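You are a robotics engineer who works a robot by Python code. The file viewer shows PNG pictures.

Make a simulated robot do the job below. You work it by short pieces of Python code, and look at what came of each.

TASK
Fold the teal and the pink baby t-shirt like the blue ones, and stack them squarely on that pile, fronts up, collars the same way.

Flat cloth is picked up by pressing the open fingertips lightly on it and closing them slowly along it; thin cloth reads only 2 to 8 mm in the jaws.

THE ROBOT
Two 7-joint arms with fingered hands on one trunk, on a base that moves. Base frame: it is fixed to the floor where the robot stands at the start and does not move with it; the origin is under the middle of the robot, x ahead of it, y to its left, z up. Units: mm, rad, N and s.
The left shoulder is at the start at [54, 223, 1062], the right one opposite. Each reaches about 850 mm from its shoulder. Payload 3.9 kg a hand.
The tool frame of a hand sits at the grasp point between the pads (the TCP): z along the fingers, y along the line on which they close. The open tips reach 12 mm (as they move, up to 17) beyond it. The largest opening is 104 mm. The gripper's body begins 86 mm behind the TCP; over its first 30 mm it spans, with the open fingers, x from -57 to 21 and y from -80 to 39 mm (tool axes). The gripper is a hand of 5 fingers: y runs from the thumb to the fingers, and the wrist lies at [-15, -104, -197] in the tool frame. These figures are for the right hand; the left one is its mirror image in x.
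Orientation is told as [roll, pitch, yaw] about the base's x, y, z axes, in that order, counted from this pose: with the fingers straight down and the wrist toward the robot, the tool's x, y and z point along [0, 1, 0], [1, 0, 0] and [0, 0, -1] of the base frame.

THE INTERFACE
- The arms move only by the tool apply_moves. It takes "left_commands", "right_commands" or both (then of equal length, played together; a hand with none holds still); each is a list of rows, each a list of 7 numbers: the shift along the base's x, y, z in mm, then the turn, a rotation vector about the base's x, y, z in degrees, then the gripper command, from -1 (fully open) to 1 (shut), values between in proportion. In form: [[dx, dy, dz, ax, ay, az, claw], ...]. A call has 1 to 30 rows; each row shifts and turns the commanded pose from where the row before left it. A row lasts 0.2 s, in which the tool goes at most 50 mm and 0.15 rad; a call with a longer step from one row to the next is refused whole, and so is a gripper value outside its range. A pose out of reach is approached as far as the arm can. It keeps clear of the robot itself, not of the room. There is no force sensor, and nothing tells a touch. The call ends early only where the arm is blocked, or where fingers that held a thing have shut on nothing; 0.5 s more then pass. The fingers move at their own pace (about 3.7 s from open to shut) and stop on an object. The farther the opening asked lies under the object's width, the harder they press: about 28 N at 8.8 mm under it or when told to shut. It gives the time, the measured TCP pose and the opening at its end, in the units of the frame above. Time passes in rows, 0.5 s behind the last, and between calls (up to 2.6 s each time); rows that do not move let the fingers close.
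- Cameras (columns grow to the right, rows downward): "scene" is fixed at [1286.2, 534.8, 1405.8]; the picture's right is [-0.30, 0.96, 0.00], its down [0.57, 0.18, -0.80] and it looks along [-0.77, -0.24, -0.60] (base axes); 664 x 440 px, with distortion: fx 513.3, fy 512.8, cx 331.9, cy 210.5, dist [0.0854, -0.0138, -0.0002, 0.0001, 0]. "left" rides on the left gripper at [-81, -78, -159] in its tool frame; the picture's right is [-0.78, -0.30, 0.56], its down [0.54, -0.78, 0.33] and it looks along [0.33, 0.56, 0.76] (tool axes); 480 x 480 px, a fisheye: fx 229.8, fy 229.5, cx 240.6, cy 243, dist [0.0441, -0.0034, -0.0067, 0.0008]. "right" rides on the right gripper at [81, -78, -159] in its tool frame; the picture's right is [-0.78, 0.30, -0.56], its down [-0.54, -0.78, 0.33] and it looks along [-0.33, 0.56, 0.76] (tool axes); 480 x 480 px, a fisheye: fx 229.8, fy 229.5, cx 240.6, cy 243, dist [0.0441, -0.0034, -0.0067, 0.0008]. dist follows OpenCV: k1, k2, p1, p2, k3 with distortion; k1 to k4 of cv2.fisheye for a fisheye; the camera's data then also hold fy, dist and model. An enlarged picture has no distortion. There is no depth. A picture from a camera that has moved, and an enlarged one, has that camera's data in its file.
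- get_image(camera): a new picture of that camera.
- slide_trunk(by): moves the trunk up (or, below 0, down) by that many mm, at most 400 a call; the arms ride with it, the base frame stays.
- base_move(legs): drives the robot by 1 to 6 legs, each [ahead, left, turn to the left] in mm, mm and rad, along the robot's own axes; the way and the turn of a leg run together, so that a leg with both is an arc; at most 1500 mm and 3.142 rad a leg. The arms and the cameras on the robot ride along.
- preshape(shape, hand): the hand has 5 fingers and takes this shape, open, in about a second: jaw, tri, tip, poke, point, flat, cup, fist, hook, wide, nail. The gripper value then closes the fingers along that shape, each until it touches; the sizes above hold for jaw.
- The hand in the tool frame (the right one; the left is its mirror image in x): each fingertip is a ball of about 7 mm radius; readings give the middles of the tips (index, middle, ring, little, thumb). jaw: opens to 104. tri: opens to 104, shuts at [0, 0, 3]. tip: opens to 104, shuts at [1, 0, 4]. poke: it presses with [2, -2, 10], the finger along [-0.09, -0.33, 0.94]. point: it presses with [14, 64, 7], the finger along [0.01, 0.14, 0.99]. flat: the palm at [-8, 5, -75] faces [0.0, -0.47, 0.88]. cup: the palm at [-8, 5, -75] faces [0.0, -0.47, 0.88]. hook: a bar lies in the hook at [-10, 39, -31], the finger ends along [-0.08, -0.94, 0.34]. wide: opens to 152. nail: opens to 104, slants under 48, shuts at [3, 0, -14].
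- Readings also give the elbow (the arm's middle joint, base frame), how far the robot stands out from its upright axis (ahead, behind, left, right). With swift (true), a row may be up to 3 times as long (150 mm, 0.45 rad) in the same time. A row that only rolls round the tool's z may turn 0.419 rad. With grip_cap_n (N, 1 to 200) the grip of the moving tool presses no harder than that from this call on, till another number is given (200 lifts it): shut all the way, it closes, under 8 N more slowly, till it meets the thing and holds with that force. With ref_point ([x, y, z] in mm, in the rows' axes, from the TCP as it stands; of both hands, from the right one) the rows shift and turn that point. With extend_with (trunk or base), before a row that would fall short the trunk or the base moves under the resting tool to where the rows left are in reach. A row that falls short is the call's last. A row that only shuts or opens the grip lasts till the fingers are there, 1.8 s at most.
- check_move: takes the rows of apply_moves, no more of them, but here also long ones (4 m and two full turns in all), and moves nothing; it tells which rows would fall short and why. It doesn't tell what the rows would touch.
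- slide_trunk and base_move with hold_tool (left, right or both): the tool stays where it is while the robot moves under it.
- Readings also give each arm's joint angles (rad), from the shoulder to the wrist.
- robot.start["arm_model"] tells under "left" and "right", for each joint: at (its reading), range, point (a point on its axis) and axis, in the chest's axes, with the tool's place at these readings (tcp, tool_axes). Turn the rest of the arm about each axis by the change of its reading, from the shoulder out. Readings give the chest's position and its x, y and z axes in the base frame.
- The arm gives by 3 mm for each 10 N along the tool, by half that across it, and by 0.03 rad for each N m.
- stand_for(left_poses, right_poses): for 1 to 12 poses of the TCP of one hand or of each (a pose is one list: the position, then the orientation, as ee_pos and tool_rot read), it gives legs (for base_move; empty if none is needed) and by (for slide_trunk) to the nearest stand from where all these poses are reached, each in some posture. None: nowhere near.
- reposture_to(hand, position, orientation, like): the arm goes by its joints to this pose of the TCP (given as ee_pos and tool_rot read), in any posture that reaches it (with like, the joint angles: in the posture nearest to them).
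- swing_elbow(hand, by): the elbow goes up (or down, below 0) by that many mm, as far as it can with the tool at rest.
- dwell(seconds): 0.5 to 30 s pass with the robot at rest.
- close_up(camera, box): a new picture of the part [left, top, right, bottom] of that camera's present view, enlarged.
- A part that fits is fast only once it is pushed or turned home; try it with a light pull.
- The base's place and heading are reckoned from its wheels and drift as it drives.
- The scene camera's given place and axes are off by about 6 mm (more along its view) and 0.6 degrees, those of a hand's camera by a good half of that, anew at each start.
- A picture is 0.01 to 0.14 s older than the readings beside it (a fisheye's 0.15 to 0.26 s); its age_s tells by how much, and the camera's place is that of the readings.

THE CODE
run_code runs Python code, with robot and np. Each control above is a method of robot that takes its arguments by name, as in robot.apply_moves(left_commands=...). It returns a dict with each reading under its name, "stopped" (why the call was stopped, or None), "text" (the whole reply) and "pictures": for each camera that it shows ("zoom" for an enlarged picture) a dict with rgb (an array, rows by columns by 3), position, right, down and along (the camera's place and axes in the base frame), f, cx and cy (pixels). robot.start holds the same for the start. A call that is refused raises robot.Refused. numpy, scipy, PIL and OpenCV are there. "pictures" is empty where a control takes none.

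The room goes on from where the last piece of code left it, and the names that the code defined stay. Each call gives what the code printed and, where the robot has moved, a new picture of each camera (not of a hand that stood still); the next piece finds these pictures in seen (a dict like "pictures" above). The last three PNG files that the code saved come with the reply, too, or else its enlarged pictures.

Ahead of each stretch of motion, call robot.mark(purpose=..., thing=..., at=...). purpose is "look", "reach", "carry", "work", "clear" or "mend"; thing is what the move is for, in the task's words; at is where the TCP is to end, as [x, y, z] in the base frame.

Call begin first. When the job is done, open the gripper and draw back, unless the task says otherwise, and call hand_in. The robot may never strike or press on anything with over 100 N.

Request:
begin()

```text
The code runs in /workdir/runs/start0.
clock: 0.0
left_ee_pos: [361.8, 394.3, 1089.9]
left_tool_rot: [-0.002, 0.002, 0.0]
left_gripper_width: 103.5
left_shape: jaw
left_fingertips: [[-5.6, 57.2, 3.4], [10.8, 59.1, 3.2], [27.6, 60.7, 0.7], [42.9, 57.3, -19.2], [-0.3, -59.2, 2.2]]
left_joint angles: [0.377, 1.663, 0.569, 2.073, 1.716, -1.658, 0.552]
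left_elbow: [61.0, 548.0, 1105.0]
right_ee_pos: [435.6, 32.6, 1075.2]
right_tool_rot: [0.0, 0.002, -0.002]
right_gripper_width: 103.7
right_shape: jaw
right_fingertips: [[5.5, 58.0, 2.7], [-11.1, 58.8, 3.3], [-27.9, 58.6, 0.6], [-42.9, 56.8, -19.7], [0.2, -59.0, 2.0]]
right_joint angles: [2.251, 0.248, -1.435, 1.805, -1.656, 1.7, -1.595]
right_elbow: [331.0, -284.0, 1227.0]
trunk travel left (down, up): [-185.0, 207.0]
robot x, y, heading: [0.7, -1.6, 0.002]
stands out: [510.0, 420.0, 620.0, 340.0]
chest position: [15.0, 2.1, 1067.2]
chest axes: [[0.9882, -0.0003, -0.1531], [0.0, 1.0, -0.002], [0.1531, 0.002, 0.9882]]
at 0 s; pictures: scene, right, left
```

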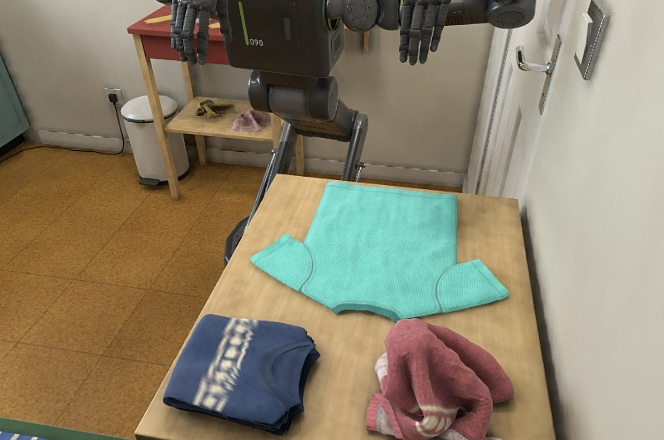

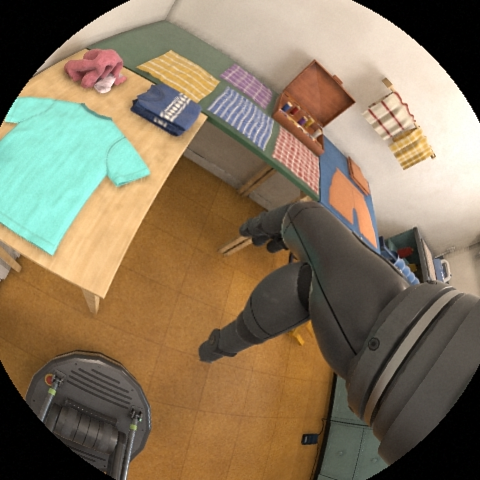

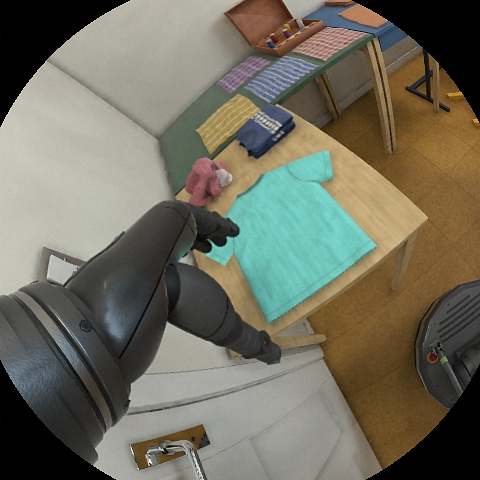

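```python
import numpy as np, cv2, json
from PIL import Image
print({k:(v if k not in('pictures','text','arm_model') else None) for k,v in robot.start.items()})
print(robot.start['arm_model'])
P0=robot.start['pictures']
for k,v in P0.items(): print(k,{a:(b if a!='rgb' else b.shape) for a,b in v.items()})
z1=robot.close_up(camera='scene',box=[150,295,340,440])
z2=robot.close_up(camera='scene',box=[345,300,535,440])
z3=robot.close_up(camera='scene',box=[235,160,535,340])
print(z1['text'])
```

```text
{'stopped': None, 'text': None, 'clock': 0.0, 'left_ee_pos': [361.8, 394.3, 1089.9], 'left_tool_rot': [-0.002, 0.002, 0.0], 'left_gripper_width': 103.5, 'left_shape': 'jaw', 'left_fingertips': [[-5.6, 57.2, 3.4], [10.8, 59.1, 3.2], [27.6, 60.7, 0.7], [42.9, 57.3, -19.2], [-0.3, -59.2, 2.2]], 'left_joint angles': [0.377, 1.663, 0.569, 2.073, 1.716, -1.658, 0.552], 'left_elbow': [61.0, 548.0, 1105.0], 'right_ee_pos': [435.6, 32.6, 1075.2], 'right_tool_rot': [0.0, 0.002, -0.002], 'right_gripper_width': 103.7, 'right_shape': 'jaw', 'right_fingertips': [[5.5, 58.0, 2.7], [-11.1, 58.8, 3.3], [-27.9, 58.6, 0.6], [-42.9, 56.8, -19.7], [0.2, -59.0, 2.0]], 'right_joint angles': [2.251, 0.248, -1.435, 1.805, -1.656, 1.7, -1.595], 'right_elbow': [331.0, -284.0, 1227.0], 'trunk travel left (down, up)': [-185.0, 207.0], 'robot x, y, heading': [0.7, -1.6, 0.002], 'stands out': [510.0, 420.0, 620.0, 340.0], 'chest position': [15.0, 2.1, 1067.2], 'chest axes': [[0.9882, -0.0003, -0.1531], [0.0, 1.0, -0.002], [0.1531, 0.002, 0.9882]], 'pictures': None, 'arm_model': None}
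{'left': {'at': [0.37647, 1.6633, 0.56933, 2.07345, 1.71514, -1.65771, 0.55205], 'range': [[-1.15192, 2.96706], [-0.40143, 2.56563], [-2.56563, 2.56563], [0.03491, 2.51327], [-2.86234, 2.86234], [-2.00713, 2.00713], [-3.00197, 3.00197]], 'point': [[39.0, 151.4, 0.8], [39.0, 220.9, 0.9], [35.6, 318.8, 9.6], [39.4, 546.1, 45.9], [95.7, 512.3, 119.8], [204.6, 404.4, 256.9], [244.0, 404.5, 218.5]], 'axis': [[0.0003, -1.0, -0.002], [0.9297, -0.0004, 0.3683], [0.0344, -0.9955, -0.0879], [0.81, 0.0792, -0.581], [-0.5295, 0.5245, -0.6667], [-0.3657, -0.8503, -0.3784], [-0.7165, -0.0023, 0.6976]], 'slides': [False, False, False, False, False, False, False], 'tcp': [337.9, 390.0, 77.8], 'tool_axes': [[-0.0002, 1.0, 0.0031], [0.9883, -0.0003, 0.1524], [0.1524, 0.003, -0.9883]]}, 'right': {'at': [2.25217, 0.24784, -1.43431, 1.80519, -1.65597, 1.70065, -1.59558], 'range': [[-1.15192, 2.96706], [-0.40143, 2.56563], [-2.56563, 2.56563], [0.03491, 2.51327], [-2.86234, 2.86234], [-2.00713, 2.00713], [-3.00197, 3.00197]], 'point': [[39.1, -155.6, 0.2], [39.1, -225.1, 0.1], [113.1, -249.3, 60.1], [287.7, -286.6, 205.4], [295.5, -191.1, 229.3], [280.1, 12.7, 252.3], [319.5, 12.8, 213.9]], 'axis': [[0.0003, -1.0, -0.002], [0.6305, 0.0017, -0.7762], [0.7525, -0.2462, 0.6108], [-0.6505, -0.1336, 0.7476], [-0.0751, 0.9909, 0.1118], [-0.6976, 0.0279, -0.7159], [0.7162, 0.0023, -0.6978]], 'slides': [False, False, False, False, False, False, False], 'tcp': [413.3, 28.3, 73.3], 'tool_axes': [[0.0005, 1.0, 0.0038], [0.9884, -0.0011, 0.152], [0.152, 0.0037, -0.9884]]}}
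scene {'position': array([1286.2,  534.8, 1405.8]), 'right': array([-0.2951,  0.9555,  0.    ]), 'down': array([ 0.5696,  0.176 , -0.8029]), 'along': array([-0.7671, -0.237 , -0.5962]), 'f': 513.3, 'cx': 331.9, 'cy': 210.5, 'fy': 512.8, 'dist': array([ 0.0854, -0.0138, -0.0002,  0.0001,  0.    ]), 'model': 'radial', 'age_s': 0.133, 'rgb': (440, 664, 3)}
right {'position': array([ 357.4,  114.3, 1234.1]), 'right': array([ 0.2977, -0.7758,  0.5563]), 'down': array([-0.7777, -0.5351, -0.33  ]), 'along': array([ 0.5537, -0.3344, -0.7626]), 'f': 229.8, 'cx': 240.6, 'cy': 243.0, 'fy': 229.5, 'dist': array([ 0.0441, -0.0034, -0.0067,  0.0008]), 'model': 'fisheye', 'age_s': 0.181, 'rgb': (480, 480, 3)}
left {'position': array([ 282.7,  312.7, 1249. ]), 'right': array([-0.2966, -0.777 , -0.5551]), 'down': array([-0.7781,  0.5337, -0.3314]), 'along': array([ 0.5538,  0.3337, -0.7629]), 'f': 229.8, 'cx': 240.6, 'cy': 243.0, 'fy': 229.5, 'dist': array([ 0.0441, -0.0034, -0.0067,  0.0008]), 'model': 'fisheye', 'age_s': 0.182, 'rgb': (480, 480, 3)}
3.09 times; it has an f, cx and cy of its own
at 0 s; pictures: 002_zoom.png, 003_zoom.png, 004_zoom.png
```

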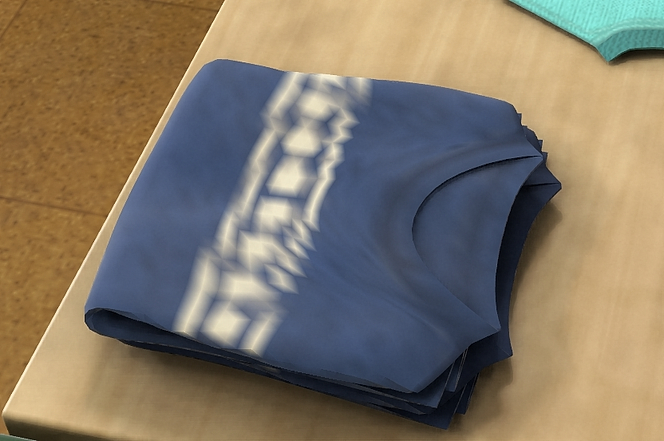

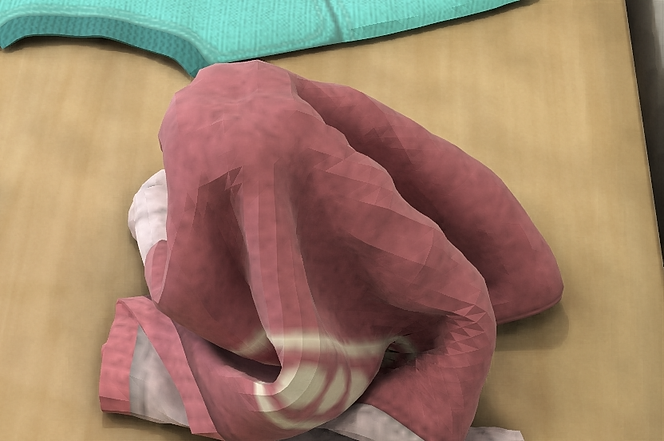

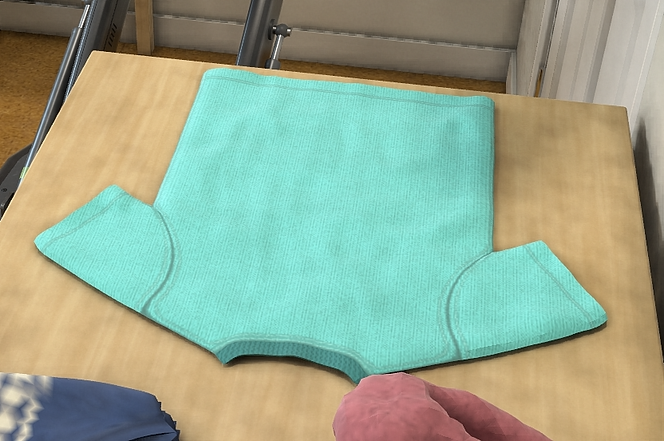

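```python
def ray(p,u,v):
    u=np.atleast_1d(np.array(u,float)); v=np.atleast_1d(np.array(v,float))
    K=np.array([[p['f'],0,p['cx']],[0,p.get('fy',p['f']),p['cy']],[0,0,1.]])
    pts=np.stack([u,v],-1).reshape(-1,1,2)
    m=p.get('model')
    if m=='fisheye': n=cv2.fisheye.undistortPoints(pts,K,np.array(p['dist'],float))
    elif m=='radial': n=cv2.undistortPoints(pts,K,np.array(p['dist'],float))
    else: n=cv2.undistortPoints(pts,K,None)
    n=n.reshape(-1,2)
    d=n[:,:1]*np.array(p['right'])+n[:,1:]*np.array(p['down'])+np.array(p['along'])
    return d/np.linalg.norm(d,axis=1,keepdims=True)
def onz(p,u,v,z):
    d=ray(p,u,v); o=np.array(p['position'])
    r=o+d*((z-o[2])/d[:,2:3])
    return r[0] if len(r)==1 else r
def proj(p,X):
    X=np.array(X,float).reshape(-1,3)-np.array(p['position'])
    c=np.stack([X@np.array(p['right']),X@np.array(p['down']),X@np.array(p['along'])],-1)
    m=p.get('model'); fx=p['f']; fy=p.get('fy',fx)
    if m=='fisheye':
        r=np.hypot(c[:,0],c[:,1])+1e-9; th=np.arctan2(r,c[:,2]); k=p['dist']
        td=th*(1+k[0]*th**2+k[1]*th**4+k[2]*th**6+k[3]*th**8)
        x=c[:,0]/r*td; y=c[:,1]/r*td
    else:
        x=c[:,0]/c[:,2]; y=c[:,1]/c[:,2]
        if m=='radial':
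            k=p['dist']; r2=x*x+y*y; s=1+k[0]*r2+k[1]*r2*r2+k[4]*r2**3
            x,y=x*s+2*k[2]*x*y+k[3]*(r2+2*x*x), y*s+k[2]*(r2+2*y*y)+2*k[3]*x*y
    return np.stack([x*fx+p['cx'],y*fy+p['cy']],-1)
def tri(obs):
    A=np.zeros((3,3)); b=np.zeros(3); L=[]
    for p,u,v in obs:
        d=ray(p,u,v)[0]; o=np.array(p['position']); M=np.eye(3)-np.outer(d,d); A+=M; b+=M@o; L.append((M,o))
    X=np.linalg.solve(A,b)
    return X.round(1),[round(float(np.linalg.norm(M@(X-o))),1) for M,o in L]
print({a:(b if a!='rgb' else b.shape) for a,b in z1['pictures']['zoom'].items()})
Z1,Z2,Z3=[z['pictures']['zoom'] for z in (z1,z2,z3)]
ZR=robot.close_up(camera='right',box=[0,40,270,310])['pictures']['zoom']
ZL=robot.close_up(camera='left',box=[170,90,440,360])['pictures']['zoom']
ZR2=robot.close_up(camera='right',box=[50,30,210,150])['pictures']['zoom']
```

```text
{'position': array([1286.2,  534.8, 1405.8]), 'right': array([-0.2951,  0.9555,  0.    ]), 'down': array([ 0.5696,  0.176 , -0.8029]), 'along': array([-0.7671, -0.237 , -0.5962]), 'f': 1586.3, 'cx': 597.1, 'cy': -258.4, 'age_s': 0.133, 'rgb': (441, 664, 3)}
at 0 s; pictures: 005_zoom.png, 006_zoom.png, 007_zoom.png
```

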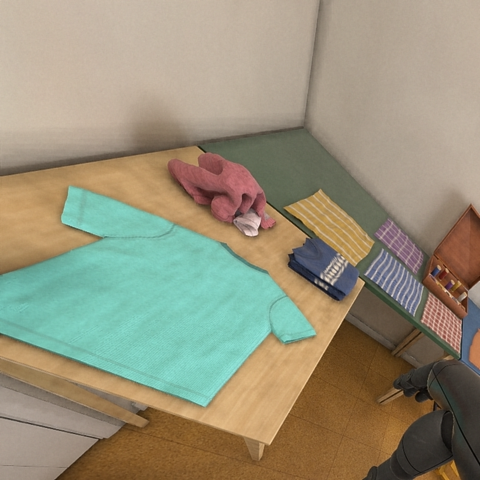

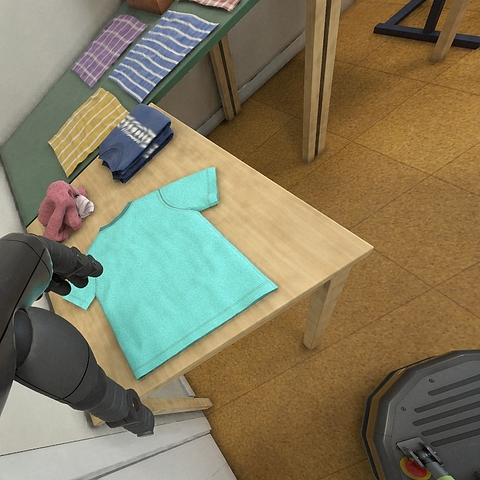

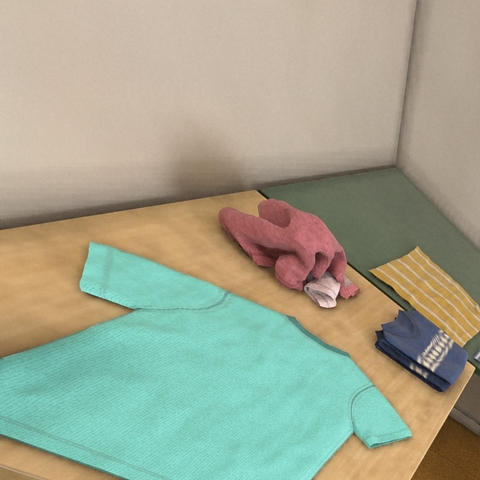

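```python
S0=P0['scene']
print('tbl near R',tri([(Z3,91,51),(ZR,270,443),(ZL,373,247)]))
print('tbl far R',tri([(Z1,2,417),(ZR,364,284),(ZL,151,103)]))
print('hemR',tri([(Z3,206,70),(ZR,206,406),(ZL,278,288)]))
print('hemL',tri([(Z3,493,98),(ZL,137,379)]))
print('slvR top',tri([(Z3,35,243),(ZR,316,334),(ZL,215,167)]))
print('slvR low',tri([(Z3,114,184),(ZR,285,343),(ZL,218,204)]))
print('slvL top',tri([(Z3,606,319),(ZR,69,186),(ZR2,90,242)]))
print('slvL low',tri([(Z3,541,240),(ZR,61,222),(ZR2,80,289)]))
print('neckR',tri([(Z3,223,364),(ZR,268,273),(ZL,130,201)]))
print('neckL',tri([(Z3,360,382),(ZR,224,243),(ZL,100,229)]))
print('tbl near L',tri([(Z3,626,107),(ZL,93,425)]))
print('tbl far L',tri([(ZR,195,146),(ZL,26,226)]))
```

```text
tbl near R (array([408.5, 130.3, 797.1]), [4.6, 1.0, 5.0])
tbl far R (array([1015.7,  191.7,  792.7]), [2.5, 3.3, 4.2])
hemR (array([418.4, 250.5, 802.6]), [6.1, 2.6, 4.9])
hemL (array([390.8, 518.1, 804.5]), [5.1, 5.1])
slvR top (array([687.5, 196.5, 801.1]), [4.9, 0.8, 4.7])
slvR low (array([608. , 233.3, 805.5]), [3.5, 3.5, 2.1])
slvL top (array([643.1, 631.3, 802.4]), [0.2, 0.4, 0.3])
slvL low (array([575.5, 577.7, 804.9]), [2.7, 1.4, 1.3])
neckR (array([763.2, 373.2, 798.7]), [5.0, 0.9, 4.8])
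neckL (array([752.6, 469.4, 799.8]), [3.7, 0.7, 3.3])
tbl near L (array([355. , 638.2, 795.3]), [3.1, 3.1])
tbl far L (array([948.5, 679.9, 812.6]), [2.5, 2.5])
at 0 s; pictures: none, as the robot has not moved
```

```python
def ortho(p,z=800,x0=320,x1=1060,y0=90,y1=740,s=1.3,grid=True,name=None):
    # image: up = +x, left = +y
    W=int((y1-y0)*s); H=int((x1-x0)*s)
    yy=y1-(np.arange(W)+.5)/s; xx=x1-(np.arange(H)+.5)/s
    Y,X=np.meshgrid(yy,xx)
    pts=np.stack([X,Y,np.full_like(X,z)],-1).reshape(-1,3)
    uv=proj(p,pts).reshape(H,W,2).astype(np.float32)
    im=cv2.remap(np.ascontiguousarray(p['rgb']),uv[...,0],uv[...,1],cv2.INTER_CUBIC)
    if grid:
        ov=im.copy()
        for x in range(int(np.ceil(x0/50)*50),int(x1),50):
            r=int((x1-x)*s); cv2.line(ov,(0,r),(W,r),(255,255,255),1)
        for y in range(int(np.ceil(y0/50)*50),int(y1),50):
            c=int((y1-y)*s); cv2.line(ov,(c,0),(c,H),(255,255,255),1)
        im=cv2.addWeighted(ov,0.3,im,0.7,0)
        for x in range(int(np.ceil(x0/50)*50),int(x1),50):
            cv2.putText(im,str(x),(2,int((x1-x)*s)+4),0,0.4,(255,255,0),1)
        for y in range(int(np.ceil(y0/50)*50),int(y1),50):
            cv2.putText(im,str(y),(int((y1-y)*s)-12,12),0,0.4,(255,255,0),1)
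    if name: Image.fromarray(im).save(name)
    return im
ZS=robot.close_up(camera='scene',box=[130,160,560,440])['pictures']['zoom']
ortho(ZS,name='o1.png');
ortho(Z1,z=835,x0=760,x1=1060,y0=130,y1=430,s=2.6,name='o2.png');
ortho(P0['right'],name='o3.png');
```

```text
at 0 s; pictures: o1.png, o2.png, o3.png
```

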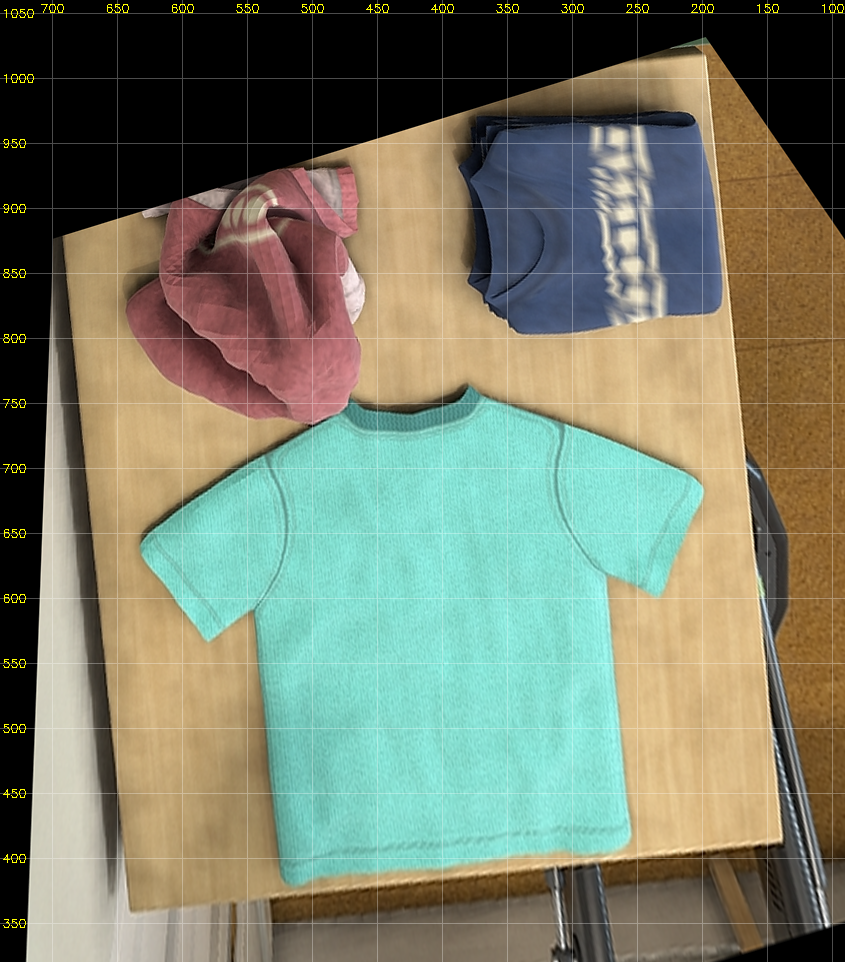

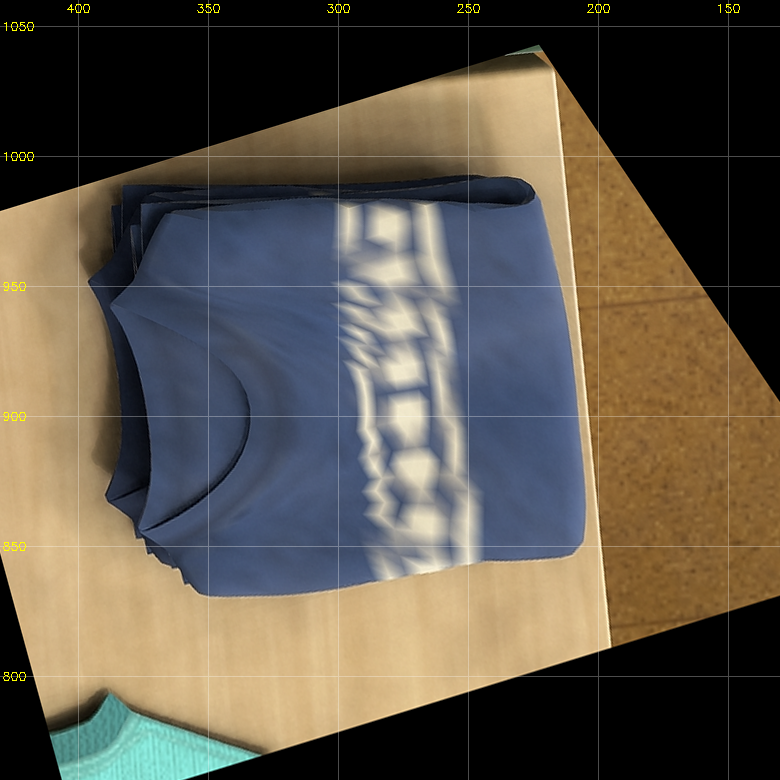

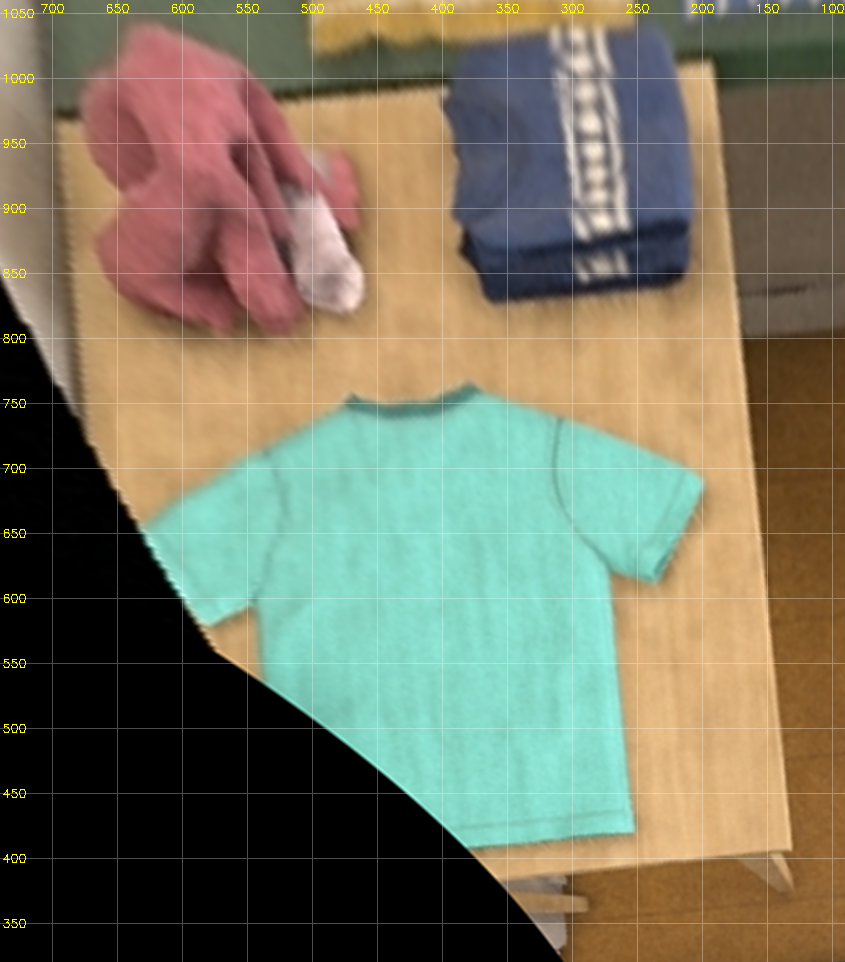

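```python
def ortho2(p,z,x0,x1,y0,y1,s,step=200,name=None):
    im=ortho(p,z,x0,x1,y0,y1,s,grid=False); H,W=im.shape[:2]
    for x in range(int(np.ceil(x0/step)*step),int(x1),step):
        r=int((x1-x)*s); cv2.line(im,(0,r),(W,r),(200,200,200),1); cv2.putText(im,str(x),(2,r-2),0,0.4,(255,255,0),1)
    for y in range(int(np.ceil(y0/step)*step),int(y1),step):
        c=int((y1-y)*s); cv2.line(im,(c,0),(c,H),(200,200,200),1); cv2.putText(im,str(y),(c+2,12),0,0.4,(255,255,0),1)
    if name: Image.fromarray(im).save(name)
    return im
a=ortho2(P0['right'],0,-700,1700,-1600,800,0.33)
b=ortho2(P0['left'],0,-700,1700,-1600,800,0.33)
Image.fromarray(np.hstack([a,b])).save('f1.png')
ortho2(S0,0,-1500,1000,-1600,800,0.33,name='f2.png');
Image.fromarray(cv2.resize(np.hstack([P0['left']['rgb'],P0['right']['rgb']]),None,fx=1.8,fy=1.8,interpolation=cv2.INTER_CUBIC)).save('f3.png')
print('handle',tri([(S0,520,47),(P0['left'],200,478)]), tri([(S0,550,69),(P0['left'],155,458)]))
```

```text
handle (array([ 168.6,  585.7, 1032.9]), [7.1, 7.1]) (array([ 203.1,  657.5, 1023.7]), [11.9, 11.9])
at 0 s; pictures: f1.png, f2.png, f3.png
```

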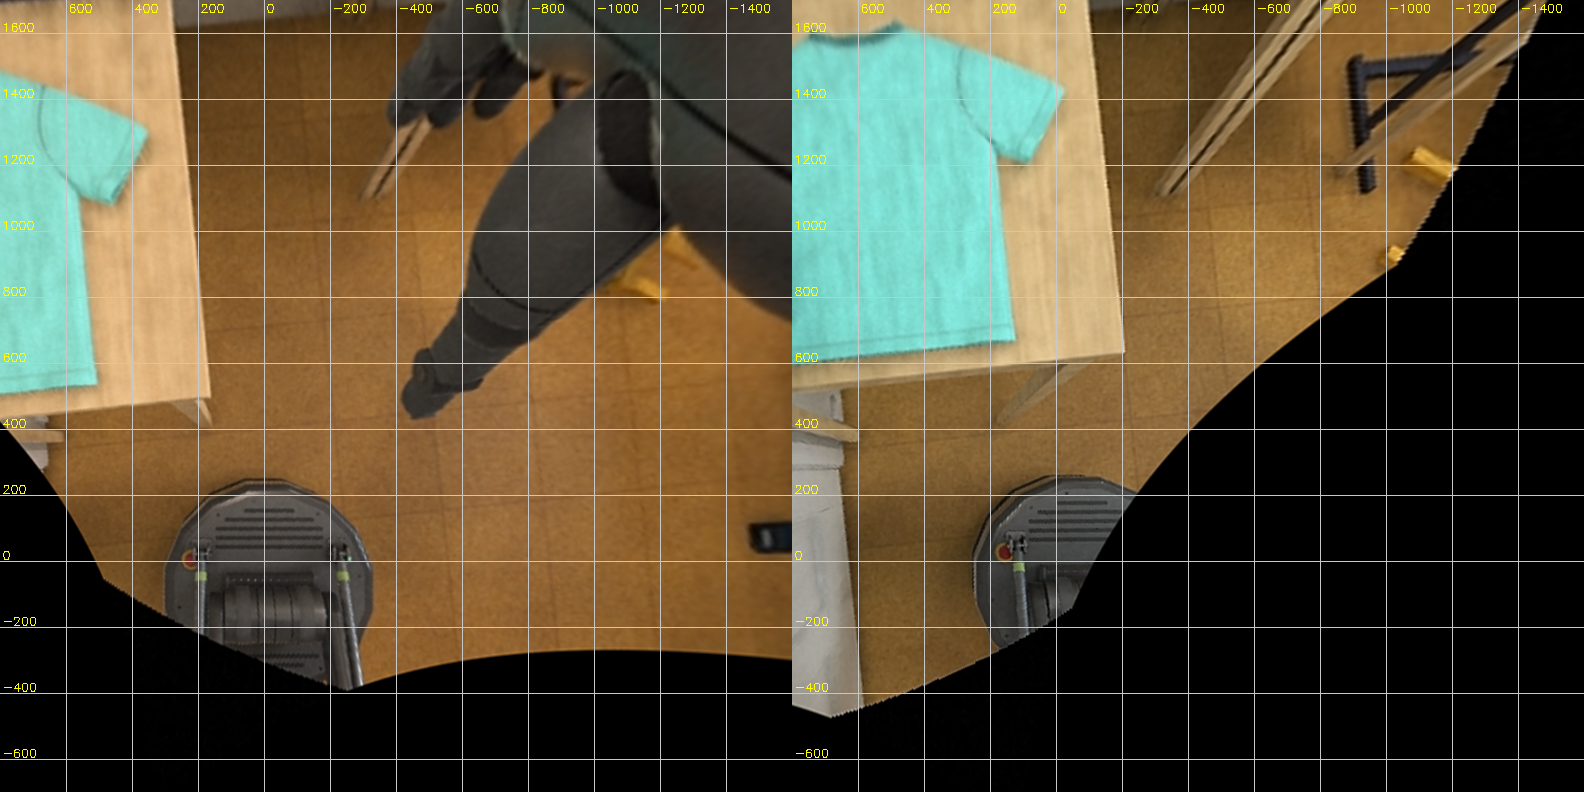

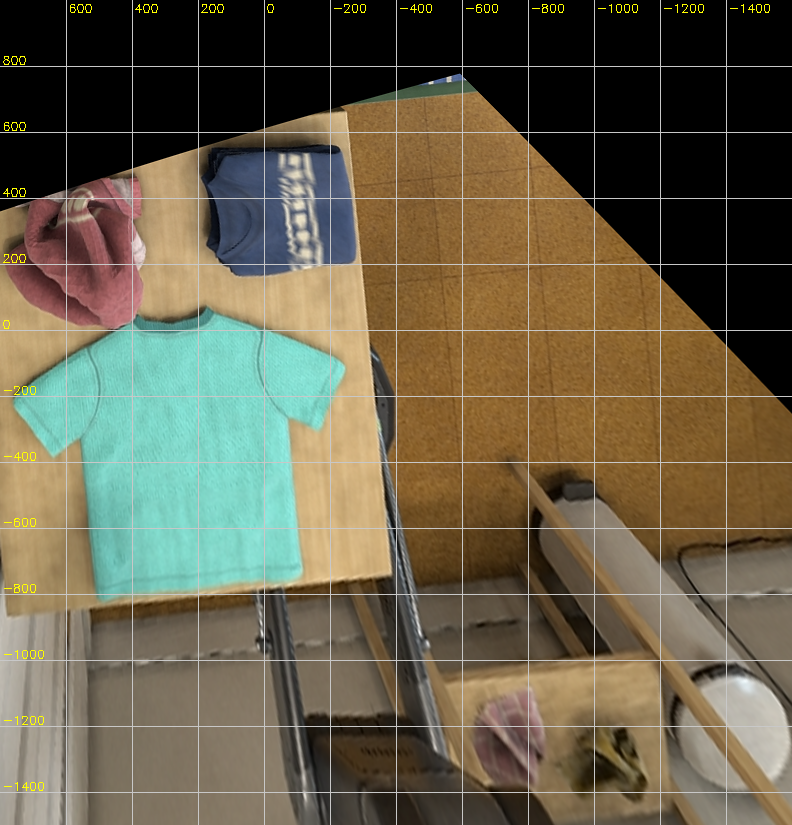

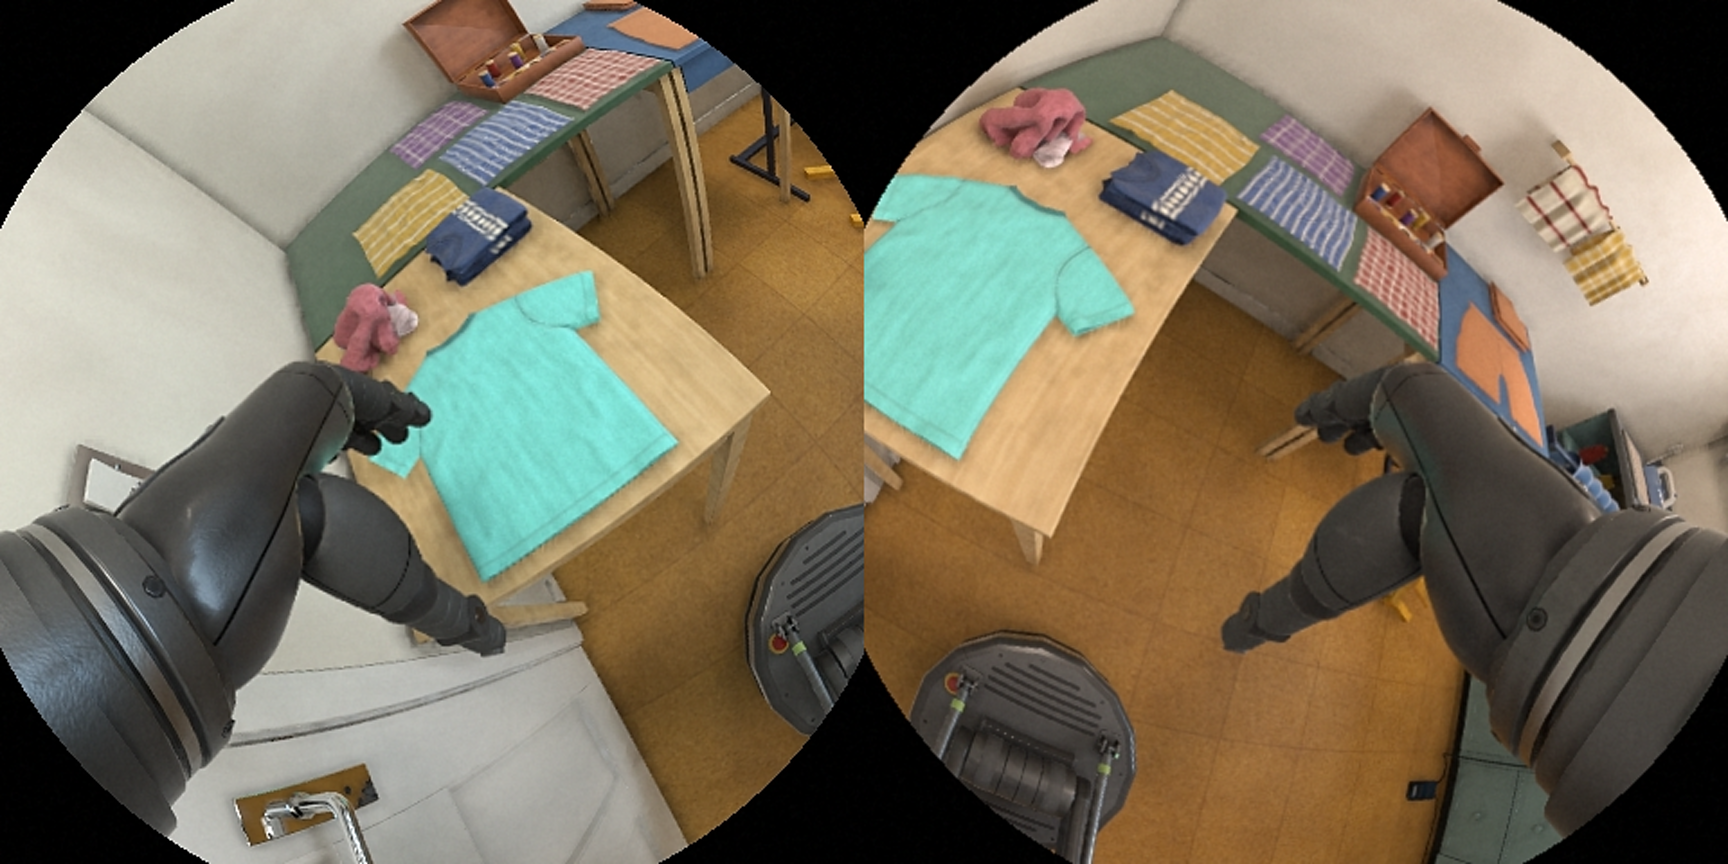

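```python
from scipy.spatial.transform import Rotation as Rot
st=robot.start
def chk(hand,pts):
    p=np.array(st[hand+'_ee_pos']); yaw=0; rows=[]
    for x,y,z,yw in pts:
        q=np.array([x,y,z],float); rows.append([*(q-p),0,0,yw-yaw,0]); p=q; yaw=yw
    rows=[[float(a) for a in r] for r in rows]
    r=robot.check_move(**{hand+'_commands':rows}); print(hand,pts[-1],r['text'][:700]); return r
r=chk('right',[(300,35,900,-30),(300,35,808,-30),(420,35,920,0),(540,35,820,30)])
print(r.keys())
r=chk('right',[(690,35,900,30),(690,35,808,30),(570,35,920,0),(450,35,820,-30)])
r=chk('right',[(730,35,900,30),(730,35,808,30)])
r=chk('left',[(359,250,900,0),(359,250,808,0),(480,250,820,0),(630,250,808,0),(680,250,808,0),(730,250,808,0)])
r=chk('right',[(350,-225,950,0),(350,-225,850,0),(620,-207,880,0),(700,-280,820,0)])
```

```text
right (540, 35, 820, 30) every row is in reach
right fingertips at the last pose, as now bent (base frame): [[586.0, 68.0, 818.0], [596.0, 54.0, 817.0], [604.0, 39.0, 821.0], [610.0, 25.0, 840.0], [488.0, 4.0, 819.0]]
dict_keys(['stopped', 'text', 'every row is in reach', 'right fingertips at the last pose, as now bent (base frame)', 'pictures'])
right (450, 35, 820, -30) every row is in reach
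right fingertips at the last pose, as now bent (base frame): [[502.0, 10.0, 818.0], [495.0, -5.0, 817.0], [486.0, -20.0, 821.0], [477.0, -32.0, 840.0], [398.0, 63.0, 819.0]]
right (730, 35, 808, 30) right hand would fall short: row 1, 2 (row 1: joint 7 at its end (1 is at the shoulder); short by 9.0 mm and 0.017 rad; another posture of the arm reaches the last pose; with extend_with the robot looks for a place from which the rows are in reach)
right fingertips at the last pose, as now bent (base frame): [[776.0, 68.0, 806.0], [786.0, 54.0, 805.0], [794.0, 39.0, 809.0], [800.0, 25.0, 828.0], [678.0, 4.0, 807.0]]
left (730, 250, 808, 0) left hand would fall short: row 1, 2, 3, 6 (row 1: joint 4 at its end (1 is at the shoulder); short by 65.0 mm and 0.0 rad; another posture of the arm reaches the last pose; with extend_with the robot looks for a place from which the rows are in reach)
left fingertips at the last pose, as now bent (base frame): [[787.0, 243.0, 806.0], [788.0, 260.0, 805.0], [789.0, 277.0, 809.0], [786.0, 292.0, 828.0], [670.0, 249.0, 807.0]]
right (700, -280, 820, 0) right hand would fall short: row 1, 2, 3 (row 1: joint 4 at its end (1 is at the shoulder); short by 50.0 mm and 0.0 rad; another posture of the arm reaches the last pose; with extend_with the robot looks for a place from which the rows are in reach)
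right fingertips at the last pose, as now bent (base frame): [[757.0, -275.0, 818.0], [758.0, -292.0, 817.0], [758.0, -309.0, 821.0], [756.0, -324.0, 840.0], [640.0, -281.0, 819.0]]
at 0 s; pictures: scene
```

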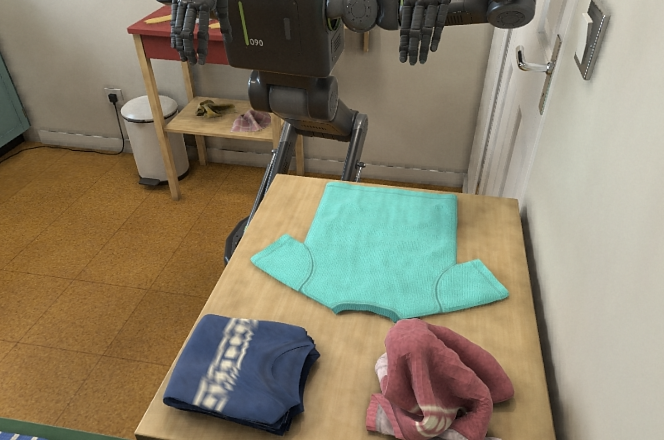

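```python
AM=robot.start['arm_model']
def fk(hand,q):
    m=AM[hand]; R=np.eye(3); t=np.zeros(3); pts=[]; axs=[]
    for i in range(7):
        p=np.array(m['point'][i]); a=np.array(m['axis'][i]); a=a/np.linalg.norm(a)
        pts.append(R@p+t); axs.append(R@a)
        Ri=Rot.from_rotvec(a*(q[i]-m['at'][i])).as_matrix()
        t=R@(p-Ri@p)+t; R=R@Ri
    return R@np.array(m['tcp'])+t, R@np.array(m['tool_axes']).T, np.array(pts), np.array(axs)
for h in('left','right'):
    for q4 in(0.035,0.5,1,2,2.513):
        q=np.array(AM[h]['at']); q[3]=q4; p,R,pts,ax=fk(h,q)
        print(h,q4,np.linalg.norm(pts[5]-pts[1]).round(), (R.T@(pts[5]-p)).round(), (R.T@(pts[6]-p)).round())
for h in('left','right'):
    p,R,pts,ax=fk(h,np.zeros(7)); print(h,pts.round(),ax.round(2),p.round())
print(robot.stand_for(left_poses=[[359,250,900,0,0,0],[359,250,808,0,0,0],[630,250,808,0,0,0]],right_poses=[[300,35,808,0,0,-.5],[690,35,808,0,0,.5],[350,-225,900,0,0,0]])['text'])
```

```text
left 0.035 631.0 [  15. -104. -197.] [  15.  -71. -153.]
left 0.5 620.0 [  15. -104. -197.] [  15.  -71. -153.]
left 1 572.0 [  15. -104. -197.] [  15.  -71. -153.]
left 2 375.0 [  15. -104. -197.] [  15.  -71. -153.]
left 2.513 234.0 [  15. -104. -197.] [  15.  -71. -153.]
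right 0.035 631.0 [ -15. -104. -197.] [ -15.  -71. -153.]
right 0.5 620.0 [ -15. -104. -197.] [ -15.  -71. -153.]
right 1 572.0 [ -15. -104. -197.] [ -15.  -71. -153.]
right 2 375.0 [ -15. -104. -197.] [ -15.  -71. -153.]
right 2.513 234.0 [ -15. -104. -197.] [ -15.  -71. -153.]
left [[  39.  151.    1.]
 [  39.  221.    1.]
 [  39.  221.  -97.]
 [  59.  222. -327.]
 [  39.  222. -424.]
 [  39.  222. -629.]
 [  39.  222. -684.]] [[ 0. -1. -0.]
 [ 1.  0.  0.]
 [-0. -0.  1.]
 [ 0. -1. -0.]
 [-0. -0.  1.]
 [ 0. -1. -0.]
 [-0. -0.  1.]] [   4.  208. -850.]
right [[  39. -156.    0.]
 [  39. -225.    0.]
 [  39. -225.  -98.]
 [  59. -224. -328.]
 [  39. -224. -424.]
 [  40. -224. -630.]
 [  40. -224. -685.]] [[ 0. -1. -0.]
 [-1. -0. -0.]
 [ 0.  0. -1.]
 [ 0. -1. -0.]
 [ 0.  0. -1.]
 [ 0. -1. -0.]
 [ 0.  0. -1.]] [   5. -208. -850.]
legs: [[-75.0, 75.0, 0.0]]
by: -100.0
at 0 s; pictures: scene
```

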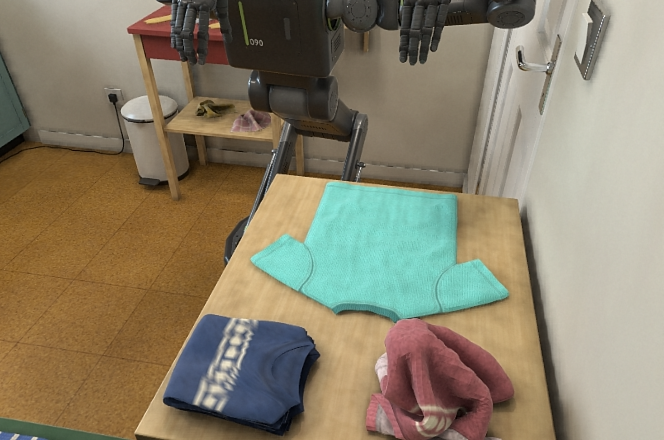

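```python
R0=np.array([[0,1,0],[1,0,0],[0,0,-1.]]).T   # tool axes at zero orientation
def Rtool(roll,pitch,yaw): return Rot.from_euler('xyz',[roll,pitch,yaw]).as_matrix()@R0
def ik(hand,p,R,q0,iters=60):
    q=np.array(q0,float); lim=np.array(AM[hand]['range'])
    for it in range(iters):
        pc,Rc,pts,ax=fk(hand,q)
        e=np.r_[(p-pc)/300,Rot.from_matrix(R@Rc.T).as_rotvec()]
        if np.linalg.norm(e)<2e-3: return q,True
        J=np.vstack([np.cross(ax,pc-pts).T/300,ax.T])
        dq=J.T@np.linalg.solve(J@J.T+1e-3*np.eye(6),e)
        dq*=min(1,0.4/np.abs(dq).max()); q=np.clip(q+dq,lim[:,0],lim[:,1])
    return q,False
Rch=np.array(st['chest axes']).T; pch=np.array(st['chest position'])
rng=np.random.default_rng(0)
def fam(hand,P,yaw,dz,n=14):
    lim=np.array(AM[hand]['range']); out=[]
    c=pch+[0,0,dz]
    for k in range(n):
        q0=np.array(AM[hand]['at'])+rng.normal(0,0.6,7); q0=np.clip(q0,lim[:,0],lim[:,1])
        q,ok=ik(hand,Rch.T@(np.array(P)-c),Rch.T@Rtool(0,0,np.radians(yaw)),q0,30)
        if ok: out.append((np.minimum(q-lim[:,0],lim[:,1]-q).min(),q,Rch@fk(hand,q)[2][3]+c))
    out.sort(key=lambda t:-t[0]); return out
for dz in(0,150):
  for h,P,yw in[('left',(380,250,808),0),('left',(440,250,880),0),('left',(650,250,808),0),('right',(320,35,808),-30),('right',(320,35,808),0),('right',(700,35,808),30),('right',(370,-225,880),0),('right',(640,-200,880),0),('left',(640,-150,880),-45)]:
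    f=fam(h,P,yw,dz)
    print(dz,h,P,yw,len(f),(round(f[0][0],2),f[0][1].round(2),f[0][2].round()) if f else None)
```

```text
0 left (380, 250, 808) 0 0 None
0 left (440, 250, 880) 0 14 (np.float64(0.18), array([-0.43,  2.2 ,  0.45,  2.33,  1.07, -0.85,  1.47]), array([ 179.,  482., 1220.]))
0 left (650, 250, 808) 0 10 (np.float64(0.76), array([ 1.24,  0.7 , -0.98,  1.46,  0.8 , -1.25,  0.63]), array([291., 420., 950.]))
0 right (320, 35, 808) -30 14 (np.float64(0.26), array([ 1.96, -0.14, -1.9 ,  2.11, -1.8 ,  1.74, -0.38]), array([ 369., -160., 1129.]))
0 right (320, 35, 808) 0 14 (np.float64(0.22), array([ 1.98, -0.  , -1.95,  2.29, -2.1 ,  1.57, -0.77]), array([ 372., -203., 1138.]))
0 right (700, 35, 808) 30 13 (np.float64(0.15), array([ 1.68,  0.04, -1.71,  0.78, -1.68,  0.81, -2.85]), array([ 381., -217., 1044.]))
0 right (370, -225, 880) 0 0 None
0 right (640, -200, 880) 0 14 (np.float64(0.81), array([ 1.88,  0.7 , -1.76,  1.53, -1.97,  1.07, -2.18]), array([ 313., -420., 1099.]))
0 left (640, -150, 880) -45 3 (np.float64(0.2), array([ 1.51, -0.2 , -0.96,  0.79,  0.91, -1.21,  0.05]), array([ 366.,  141., 1005.]))
150 left (380, 250, 808) 0 9 (np.float64(0.25), array([ 0.29,  1.06, -0.77,  2.26,  0.23, -1.15,  1.11]), array([  91.,  502., 1044.]))
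150 left (440, 250, 880) 0 13 (np.float64(0.29), array([ 0.67,  1.07, -0.86,  2.23,  0.52, -1.27,  1.04]), array([ 149.,  504., 1071.]))
150 left (650, 250, 808) 0 4 (np.float64(0.93), array([ 0.92,  0.53, -0.78,  1.25,  0.54, -1.01,  0.51]), array([ 264.,  377., 1012.]))
150 right (320, 35, 808) -30 10 (np.float64(0.25), array([ 1.52, -0.15, -2.14,  1.9 , -2.22,  1.74, -0.39]), array([ 367., -157., 1138.]))
150 right (320, 35, 808) 0 12 (np.float64(0.33), array([ 1.59, -0.06, -2.24,  2.07, -2.52,  1.54, -0.72]), array([ 375., -188., 1156.]))
150 right (700, 35, 808) 30 0 None
150 right (370, -225, 880) 0 14 (np.float64(0.06), array([ 0.55,  1.11, -0.88,  2.45, -2.77,  1.38, -1.95]), array([ 127., -509., 1069.]))
150 right (640, -200, 880) 0 13 (np.float64(0.52), array([ 1.39,  0.67, -1.47,  1.44, -2.34,  1.  , -2.18]), array([ 309., -410., 1124.]))
150 left (640, -150, 880) -45 7 (np.float64(0.2), array([ 1.41, -0.2 , -1.37,  0.62,  1.16, -0.82,  0.03]), array([ 356.,  139., 1116.]))
at 0 s; pictures: none, as the robot has not moved
```

```python
th=np.radians(5.75); O=np.array([408,133.]); U=np.array([np.cos(th),np.sin(th)]); V=np.array([-np.sin(th),np.cos(th)])
tgt=O+245*U-240*V; hd=th+np.pi/2
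def leg_to(cur,tx,ty,thd):
    x,y,h=cur; d=np.array([tx-x,ty-y]); c,s=np.cos(h),np.sin(h); d=np.array([c*d[0]+s*d[1],-s*d[0]+c*d[1]]); t=thd-h
    if abs(t)<1e-4: return [float(d[0]),float(d[1]),0.0]
    Vm=np.array([[np.sin(t),-(1-np.cos(t))],[1-np.cos(t),np.sin(t)]])/t
    a=np.linalg.solve(Vm,d); return [float(a[0]),float(a[1]),float(t)]
leg=leg_to(st['robot x, y, heading'],*tgt,hd); print(tgt,leg)
robot.mark(purpose='reach',thing='teal t-shirt',at=[600,350,1205])
r=robot.base_move(legs=[leg]); print(r['text'])
if not r['stopped']:
    r=robot.slide_trunk(by=130); print(r['text'])
st=r
```

```text
[675.81242176 -81.24636929] [442.85338553777274, -624.5546227245957, 1.6691527587845705]
clock: 4.6
left_ee_pos: [236.8, 246.1, 1089.5]
left_tool_rot: [-0.004, 0.002, 1.679]
left_gripper_width: 103.5
left_shape: jaw
left_fingertips: [[-5.6, 57.2, 3.4], [10.8, 59.1, 3.2], [27.6, 60.7, 0.7], [42.9, 57.3, -19.2], [-0.3, -59.2, 2.2]]
left_joint angles: [0.375, 1.662, 0.569, 2.072, 1.714, -1.658, 0.552]
left_elbow: [117.0, -69.0, 1105.0]
right_ee_pos: [588.4, 358.6, 1075.4]
right_tool_rot: [-0.002, 0.002, 1.679]
right_gripper_width: 103.7
right_shape: jaw
right_fingertips: [[5.5, 58.0, 2.7], [-11.1, 58.8, 3.3], [-27.9, 58.6, 0.6], [-42.9, 56.8, -19.7], [0.2, -59.0, 2.0]]
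right_joint angles: [2.253, 0.246, -1.435, 1.803, -1.655, 1.702, -1.597]
right_elbow: [915.0, 289.0, 1227.0]
trunk travel left (down, up): [-185.0, 207.0]
robot x, y, heading: [669.6, -68.7, 1.677]
stands out: [510.0, 420.0, 620.0, 340.0]
chest position: [664.5, -56.3, 1067.2]
chest axes: [[-0.1066, 0.9825, -0.1527], [-0.9941, -0.1082, -0.0026], [-0.019, 0.1516, 0.9883]]
cut short: leg 1
clock: 6.8
left_ee_pos: [237.1, 246.5, 1218.9]
left_tool_rot: [-0.004, 0.004, 1.677]
left_gripper_width: 103.5
left_shape: jaw
left_fingertips: [[-5.6, 57.2, 3.4], [10.8, 59.1, 3.2], [27.6, 60.7, 0.7], [42.9, 57.3, -19.2], [-0.3, -59.2, 2.2]]
left_joint angles: [0.297, 1.869, 0.284, 2.002, 1.787, -1.367, 0.506]
left_elbow: [137.0, -120.9, 1302.0]
right_ee_pos: [588.5, 359.1, 1204.8]
right_tool_rot: [-0.004, 0.005, 1.677]
right_gripper_width: 103.7
right_shape: jaw
right_fingertips: [[5.5, 58.0, 2.7], [-11.1, 58.8, 3.3], [-27.9, 58.6, 0.6], [-42.9, 56.8, -19.7], [0.2, -59.0, 2.0]]
right_joint angles: [2.063, 0.236, -1.445, 1.705, -1.726, 1.679, -1.691]
right_elbow: [914.0, 262.0, 1347.0]
trunk travel left (down, up): [-315.0, 77.0]
robot x, y, heading: [669.6, -68.7, 1.677]
stands out: [510.0, 360.0, 610.0, 340.0]
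chest position: [668.7, -93.2, 1199.5]
chest axes: [[-0.1082, 0.9938, -0.0239], [-0.9941, -0.1083, -0.0022], [-0.0047, 0.0235, 0.9997]]
at 7 s; pictures: scene, right, left
```

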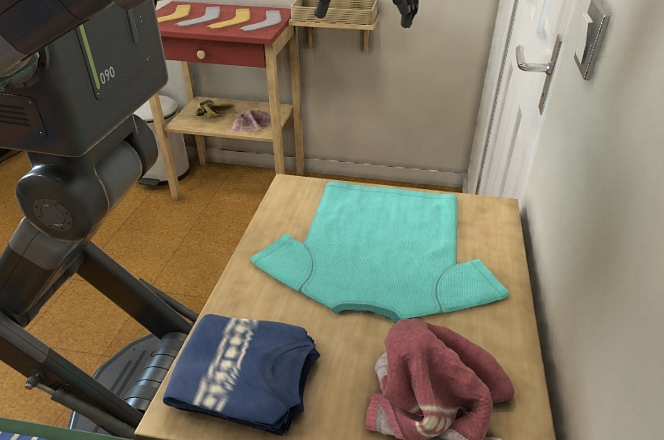

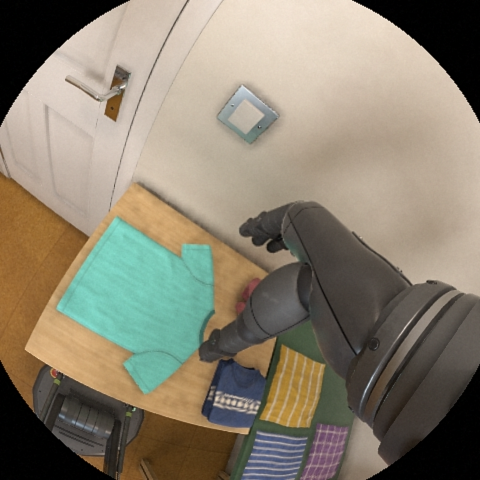

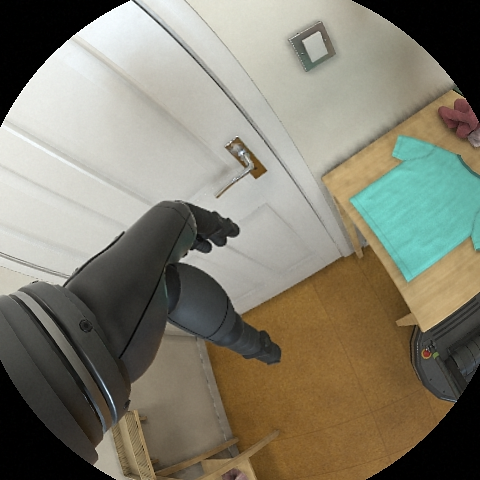

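```python
def toW(P):
    P=np.array(P,float); d=P[...,:2]-O
    return np.stack([d@V,305-d@U,P[...,2]],-1)
def toB(Wp):
    Wp=np.array(Wp,float); xy=O+Wp[...,:1]*V+(305-Wp[...,1:2])*U
    return np.concatenate([xy,Wp[...,2:3]],-1)
def orthoW(p,z=800,a0=-40,a1=560,b0=-340,b1=340,s=1.4,grid=True,name=None,step=50):
    Wd=int((b1-b0)*s); H=int((a1-a0)*s)
    B,A=np.meshgrid(b1-(np.arange(Wd)+.5)/s,a1-(np.arange(H)+.5)/s)
    pts=toB(np.stack([A,B,np.full_like(A,z)],-1).reshape(-1,3))
    uv=proj(p,pts).reshape(H,Wd,2).astype(np.float32)
    im=cv2.remap(np.ascontiguousarray(p['rgb']),uv[...,0],uv[...,1],cv2.INTER_CUBIC)
    if grid:
        ov=im.copy()
        As=range(int(np.ceil(a0/step)*step),int(a1),step); Bs=range(int(np.ceil(b0/step)*step),int(b1),step)
        for x in As: r=int((a1-x)*s); cv2.line(ov,(0,r),(Wd,r),(255,255,255),1)
        for y in Bs: c=int((b1-y)*s); cv2.line(ov,(c,0),(c,H),(255,255,255),1)
        im=cv2.addWeighted(ov,0.3,im,0.7,0)
        for x in As: cv2.putText(im,str(x),(2,int((a1-x)*s)+4),0,0.4,(255,255,0),1)
        for y in Bs: cv2.putText(im,str(y),(int((b1-y)*s)-12,12),0,0.4,(255,255,0),1)
    if name: Image.fromarray(im).save(name)
    return im
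P1=dict(seen)
ZR1=robot.close_up(camera='right',box=[10,170,280,440])['pictures']['zoom']
ZL1=robot.close_up(camera='left',box=[290,90,480,340])['pictures']['zoom']
orthoW(ZR1,name='a.png');orthoW(ZL1,name='b.png');orthoW(ZS,name='c.png');
print(toW([669.6,-68.7,0]))
```

```text
[-226.89434705   64.92416765    0.        ]
at 7 s; pictures: a.png, b.png, c.png
```

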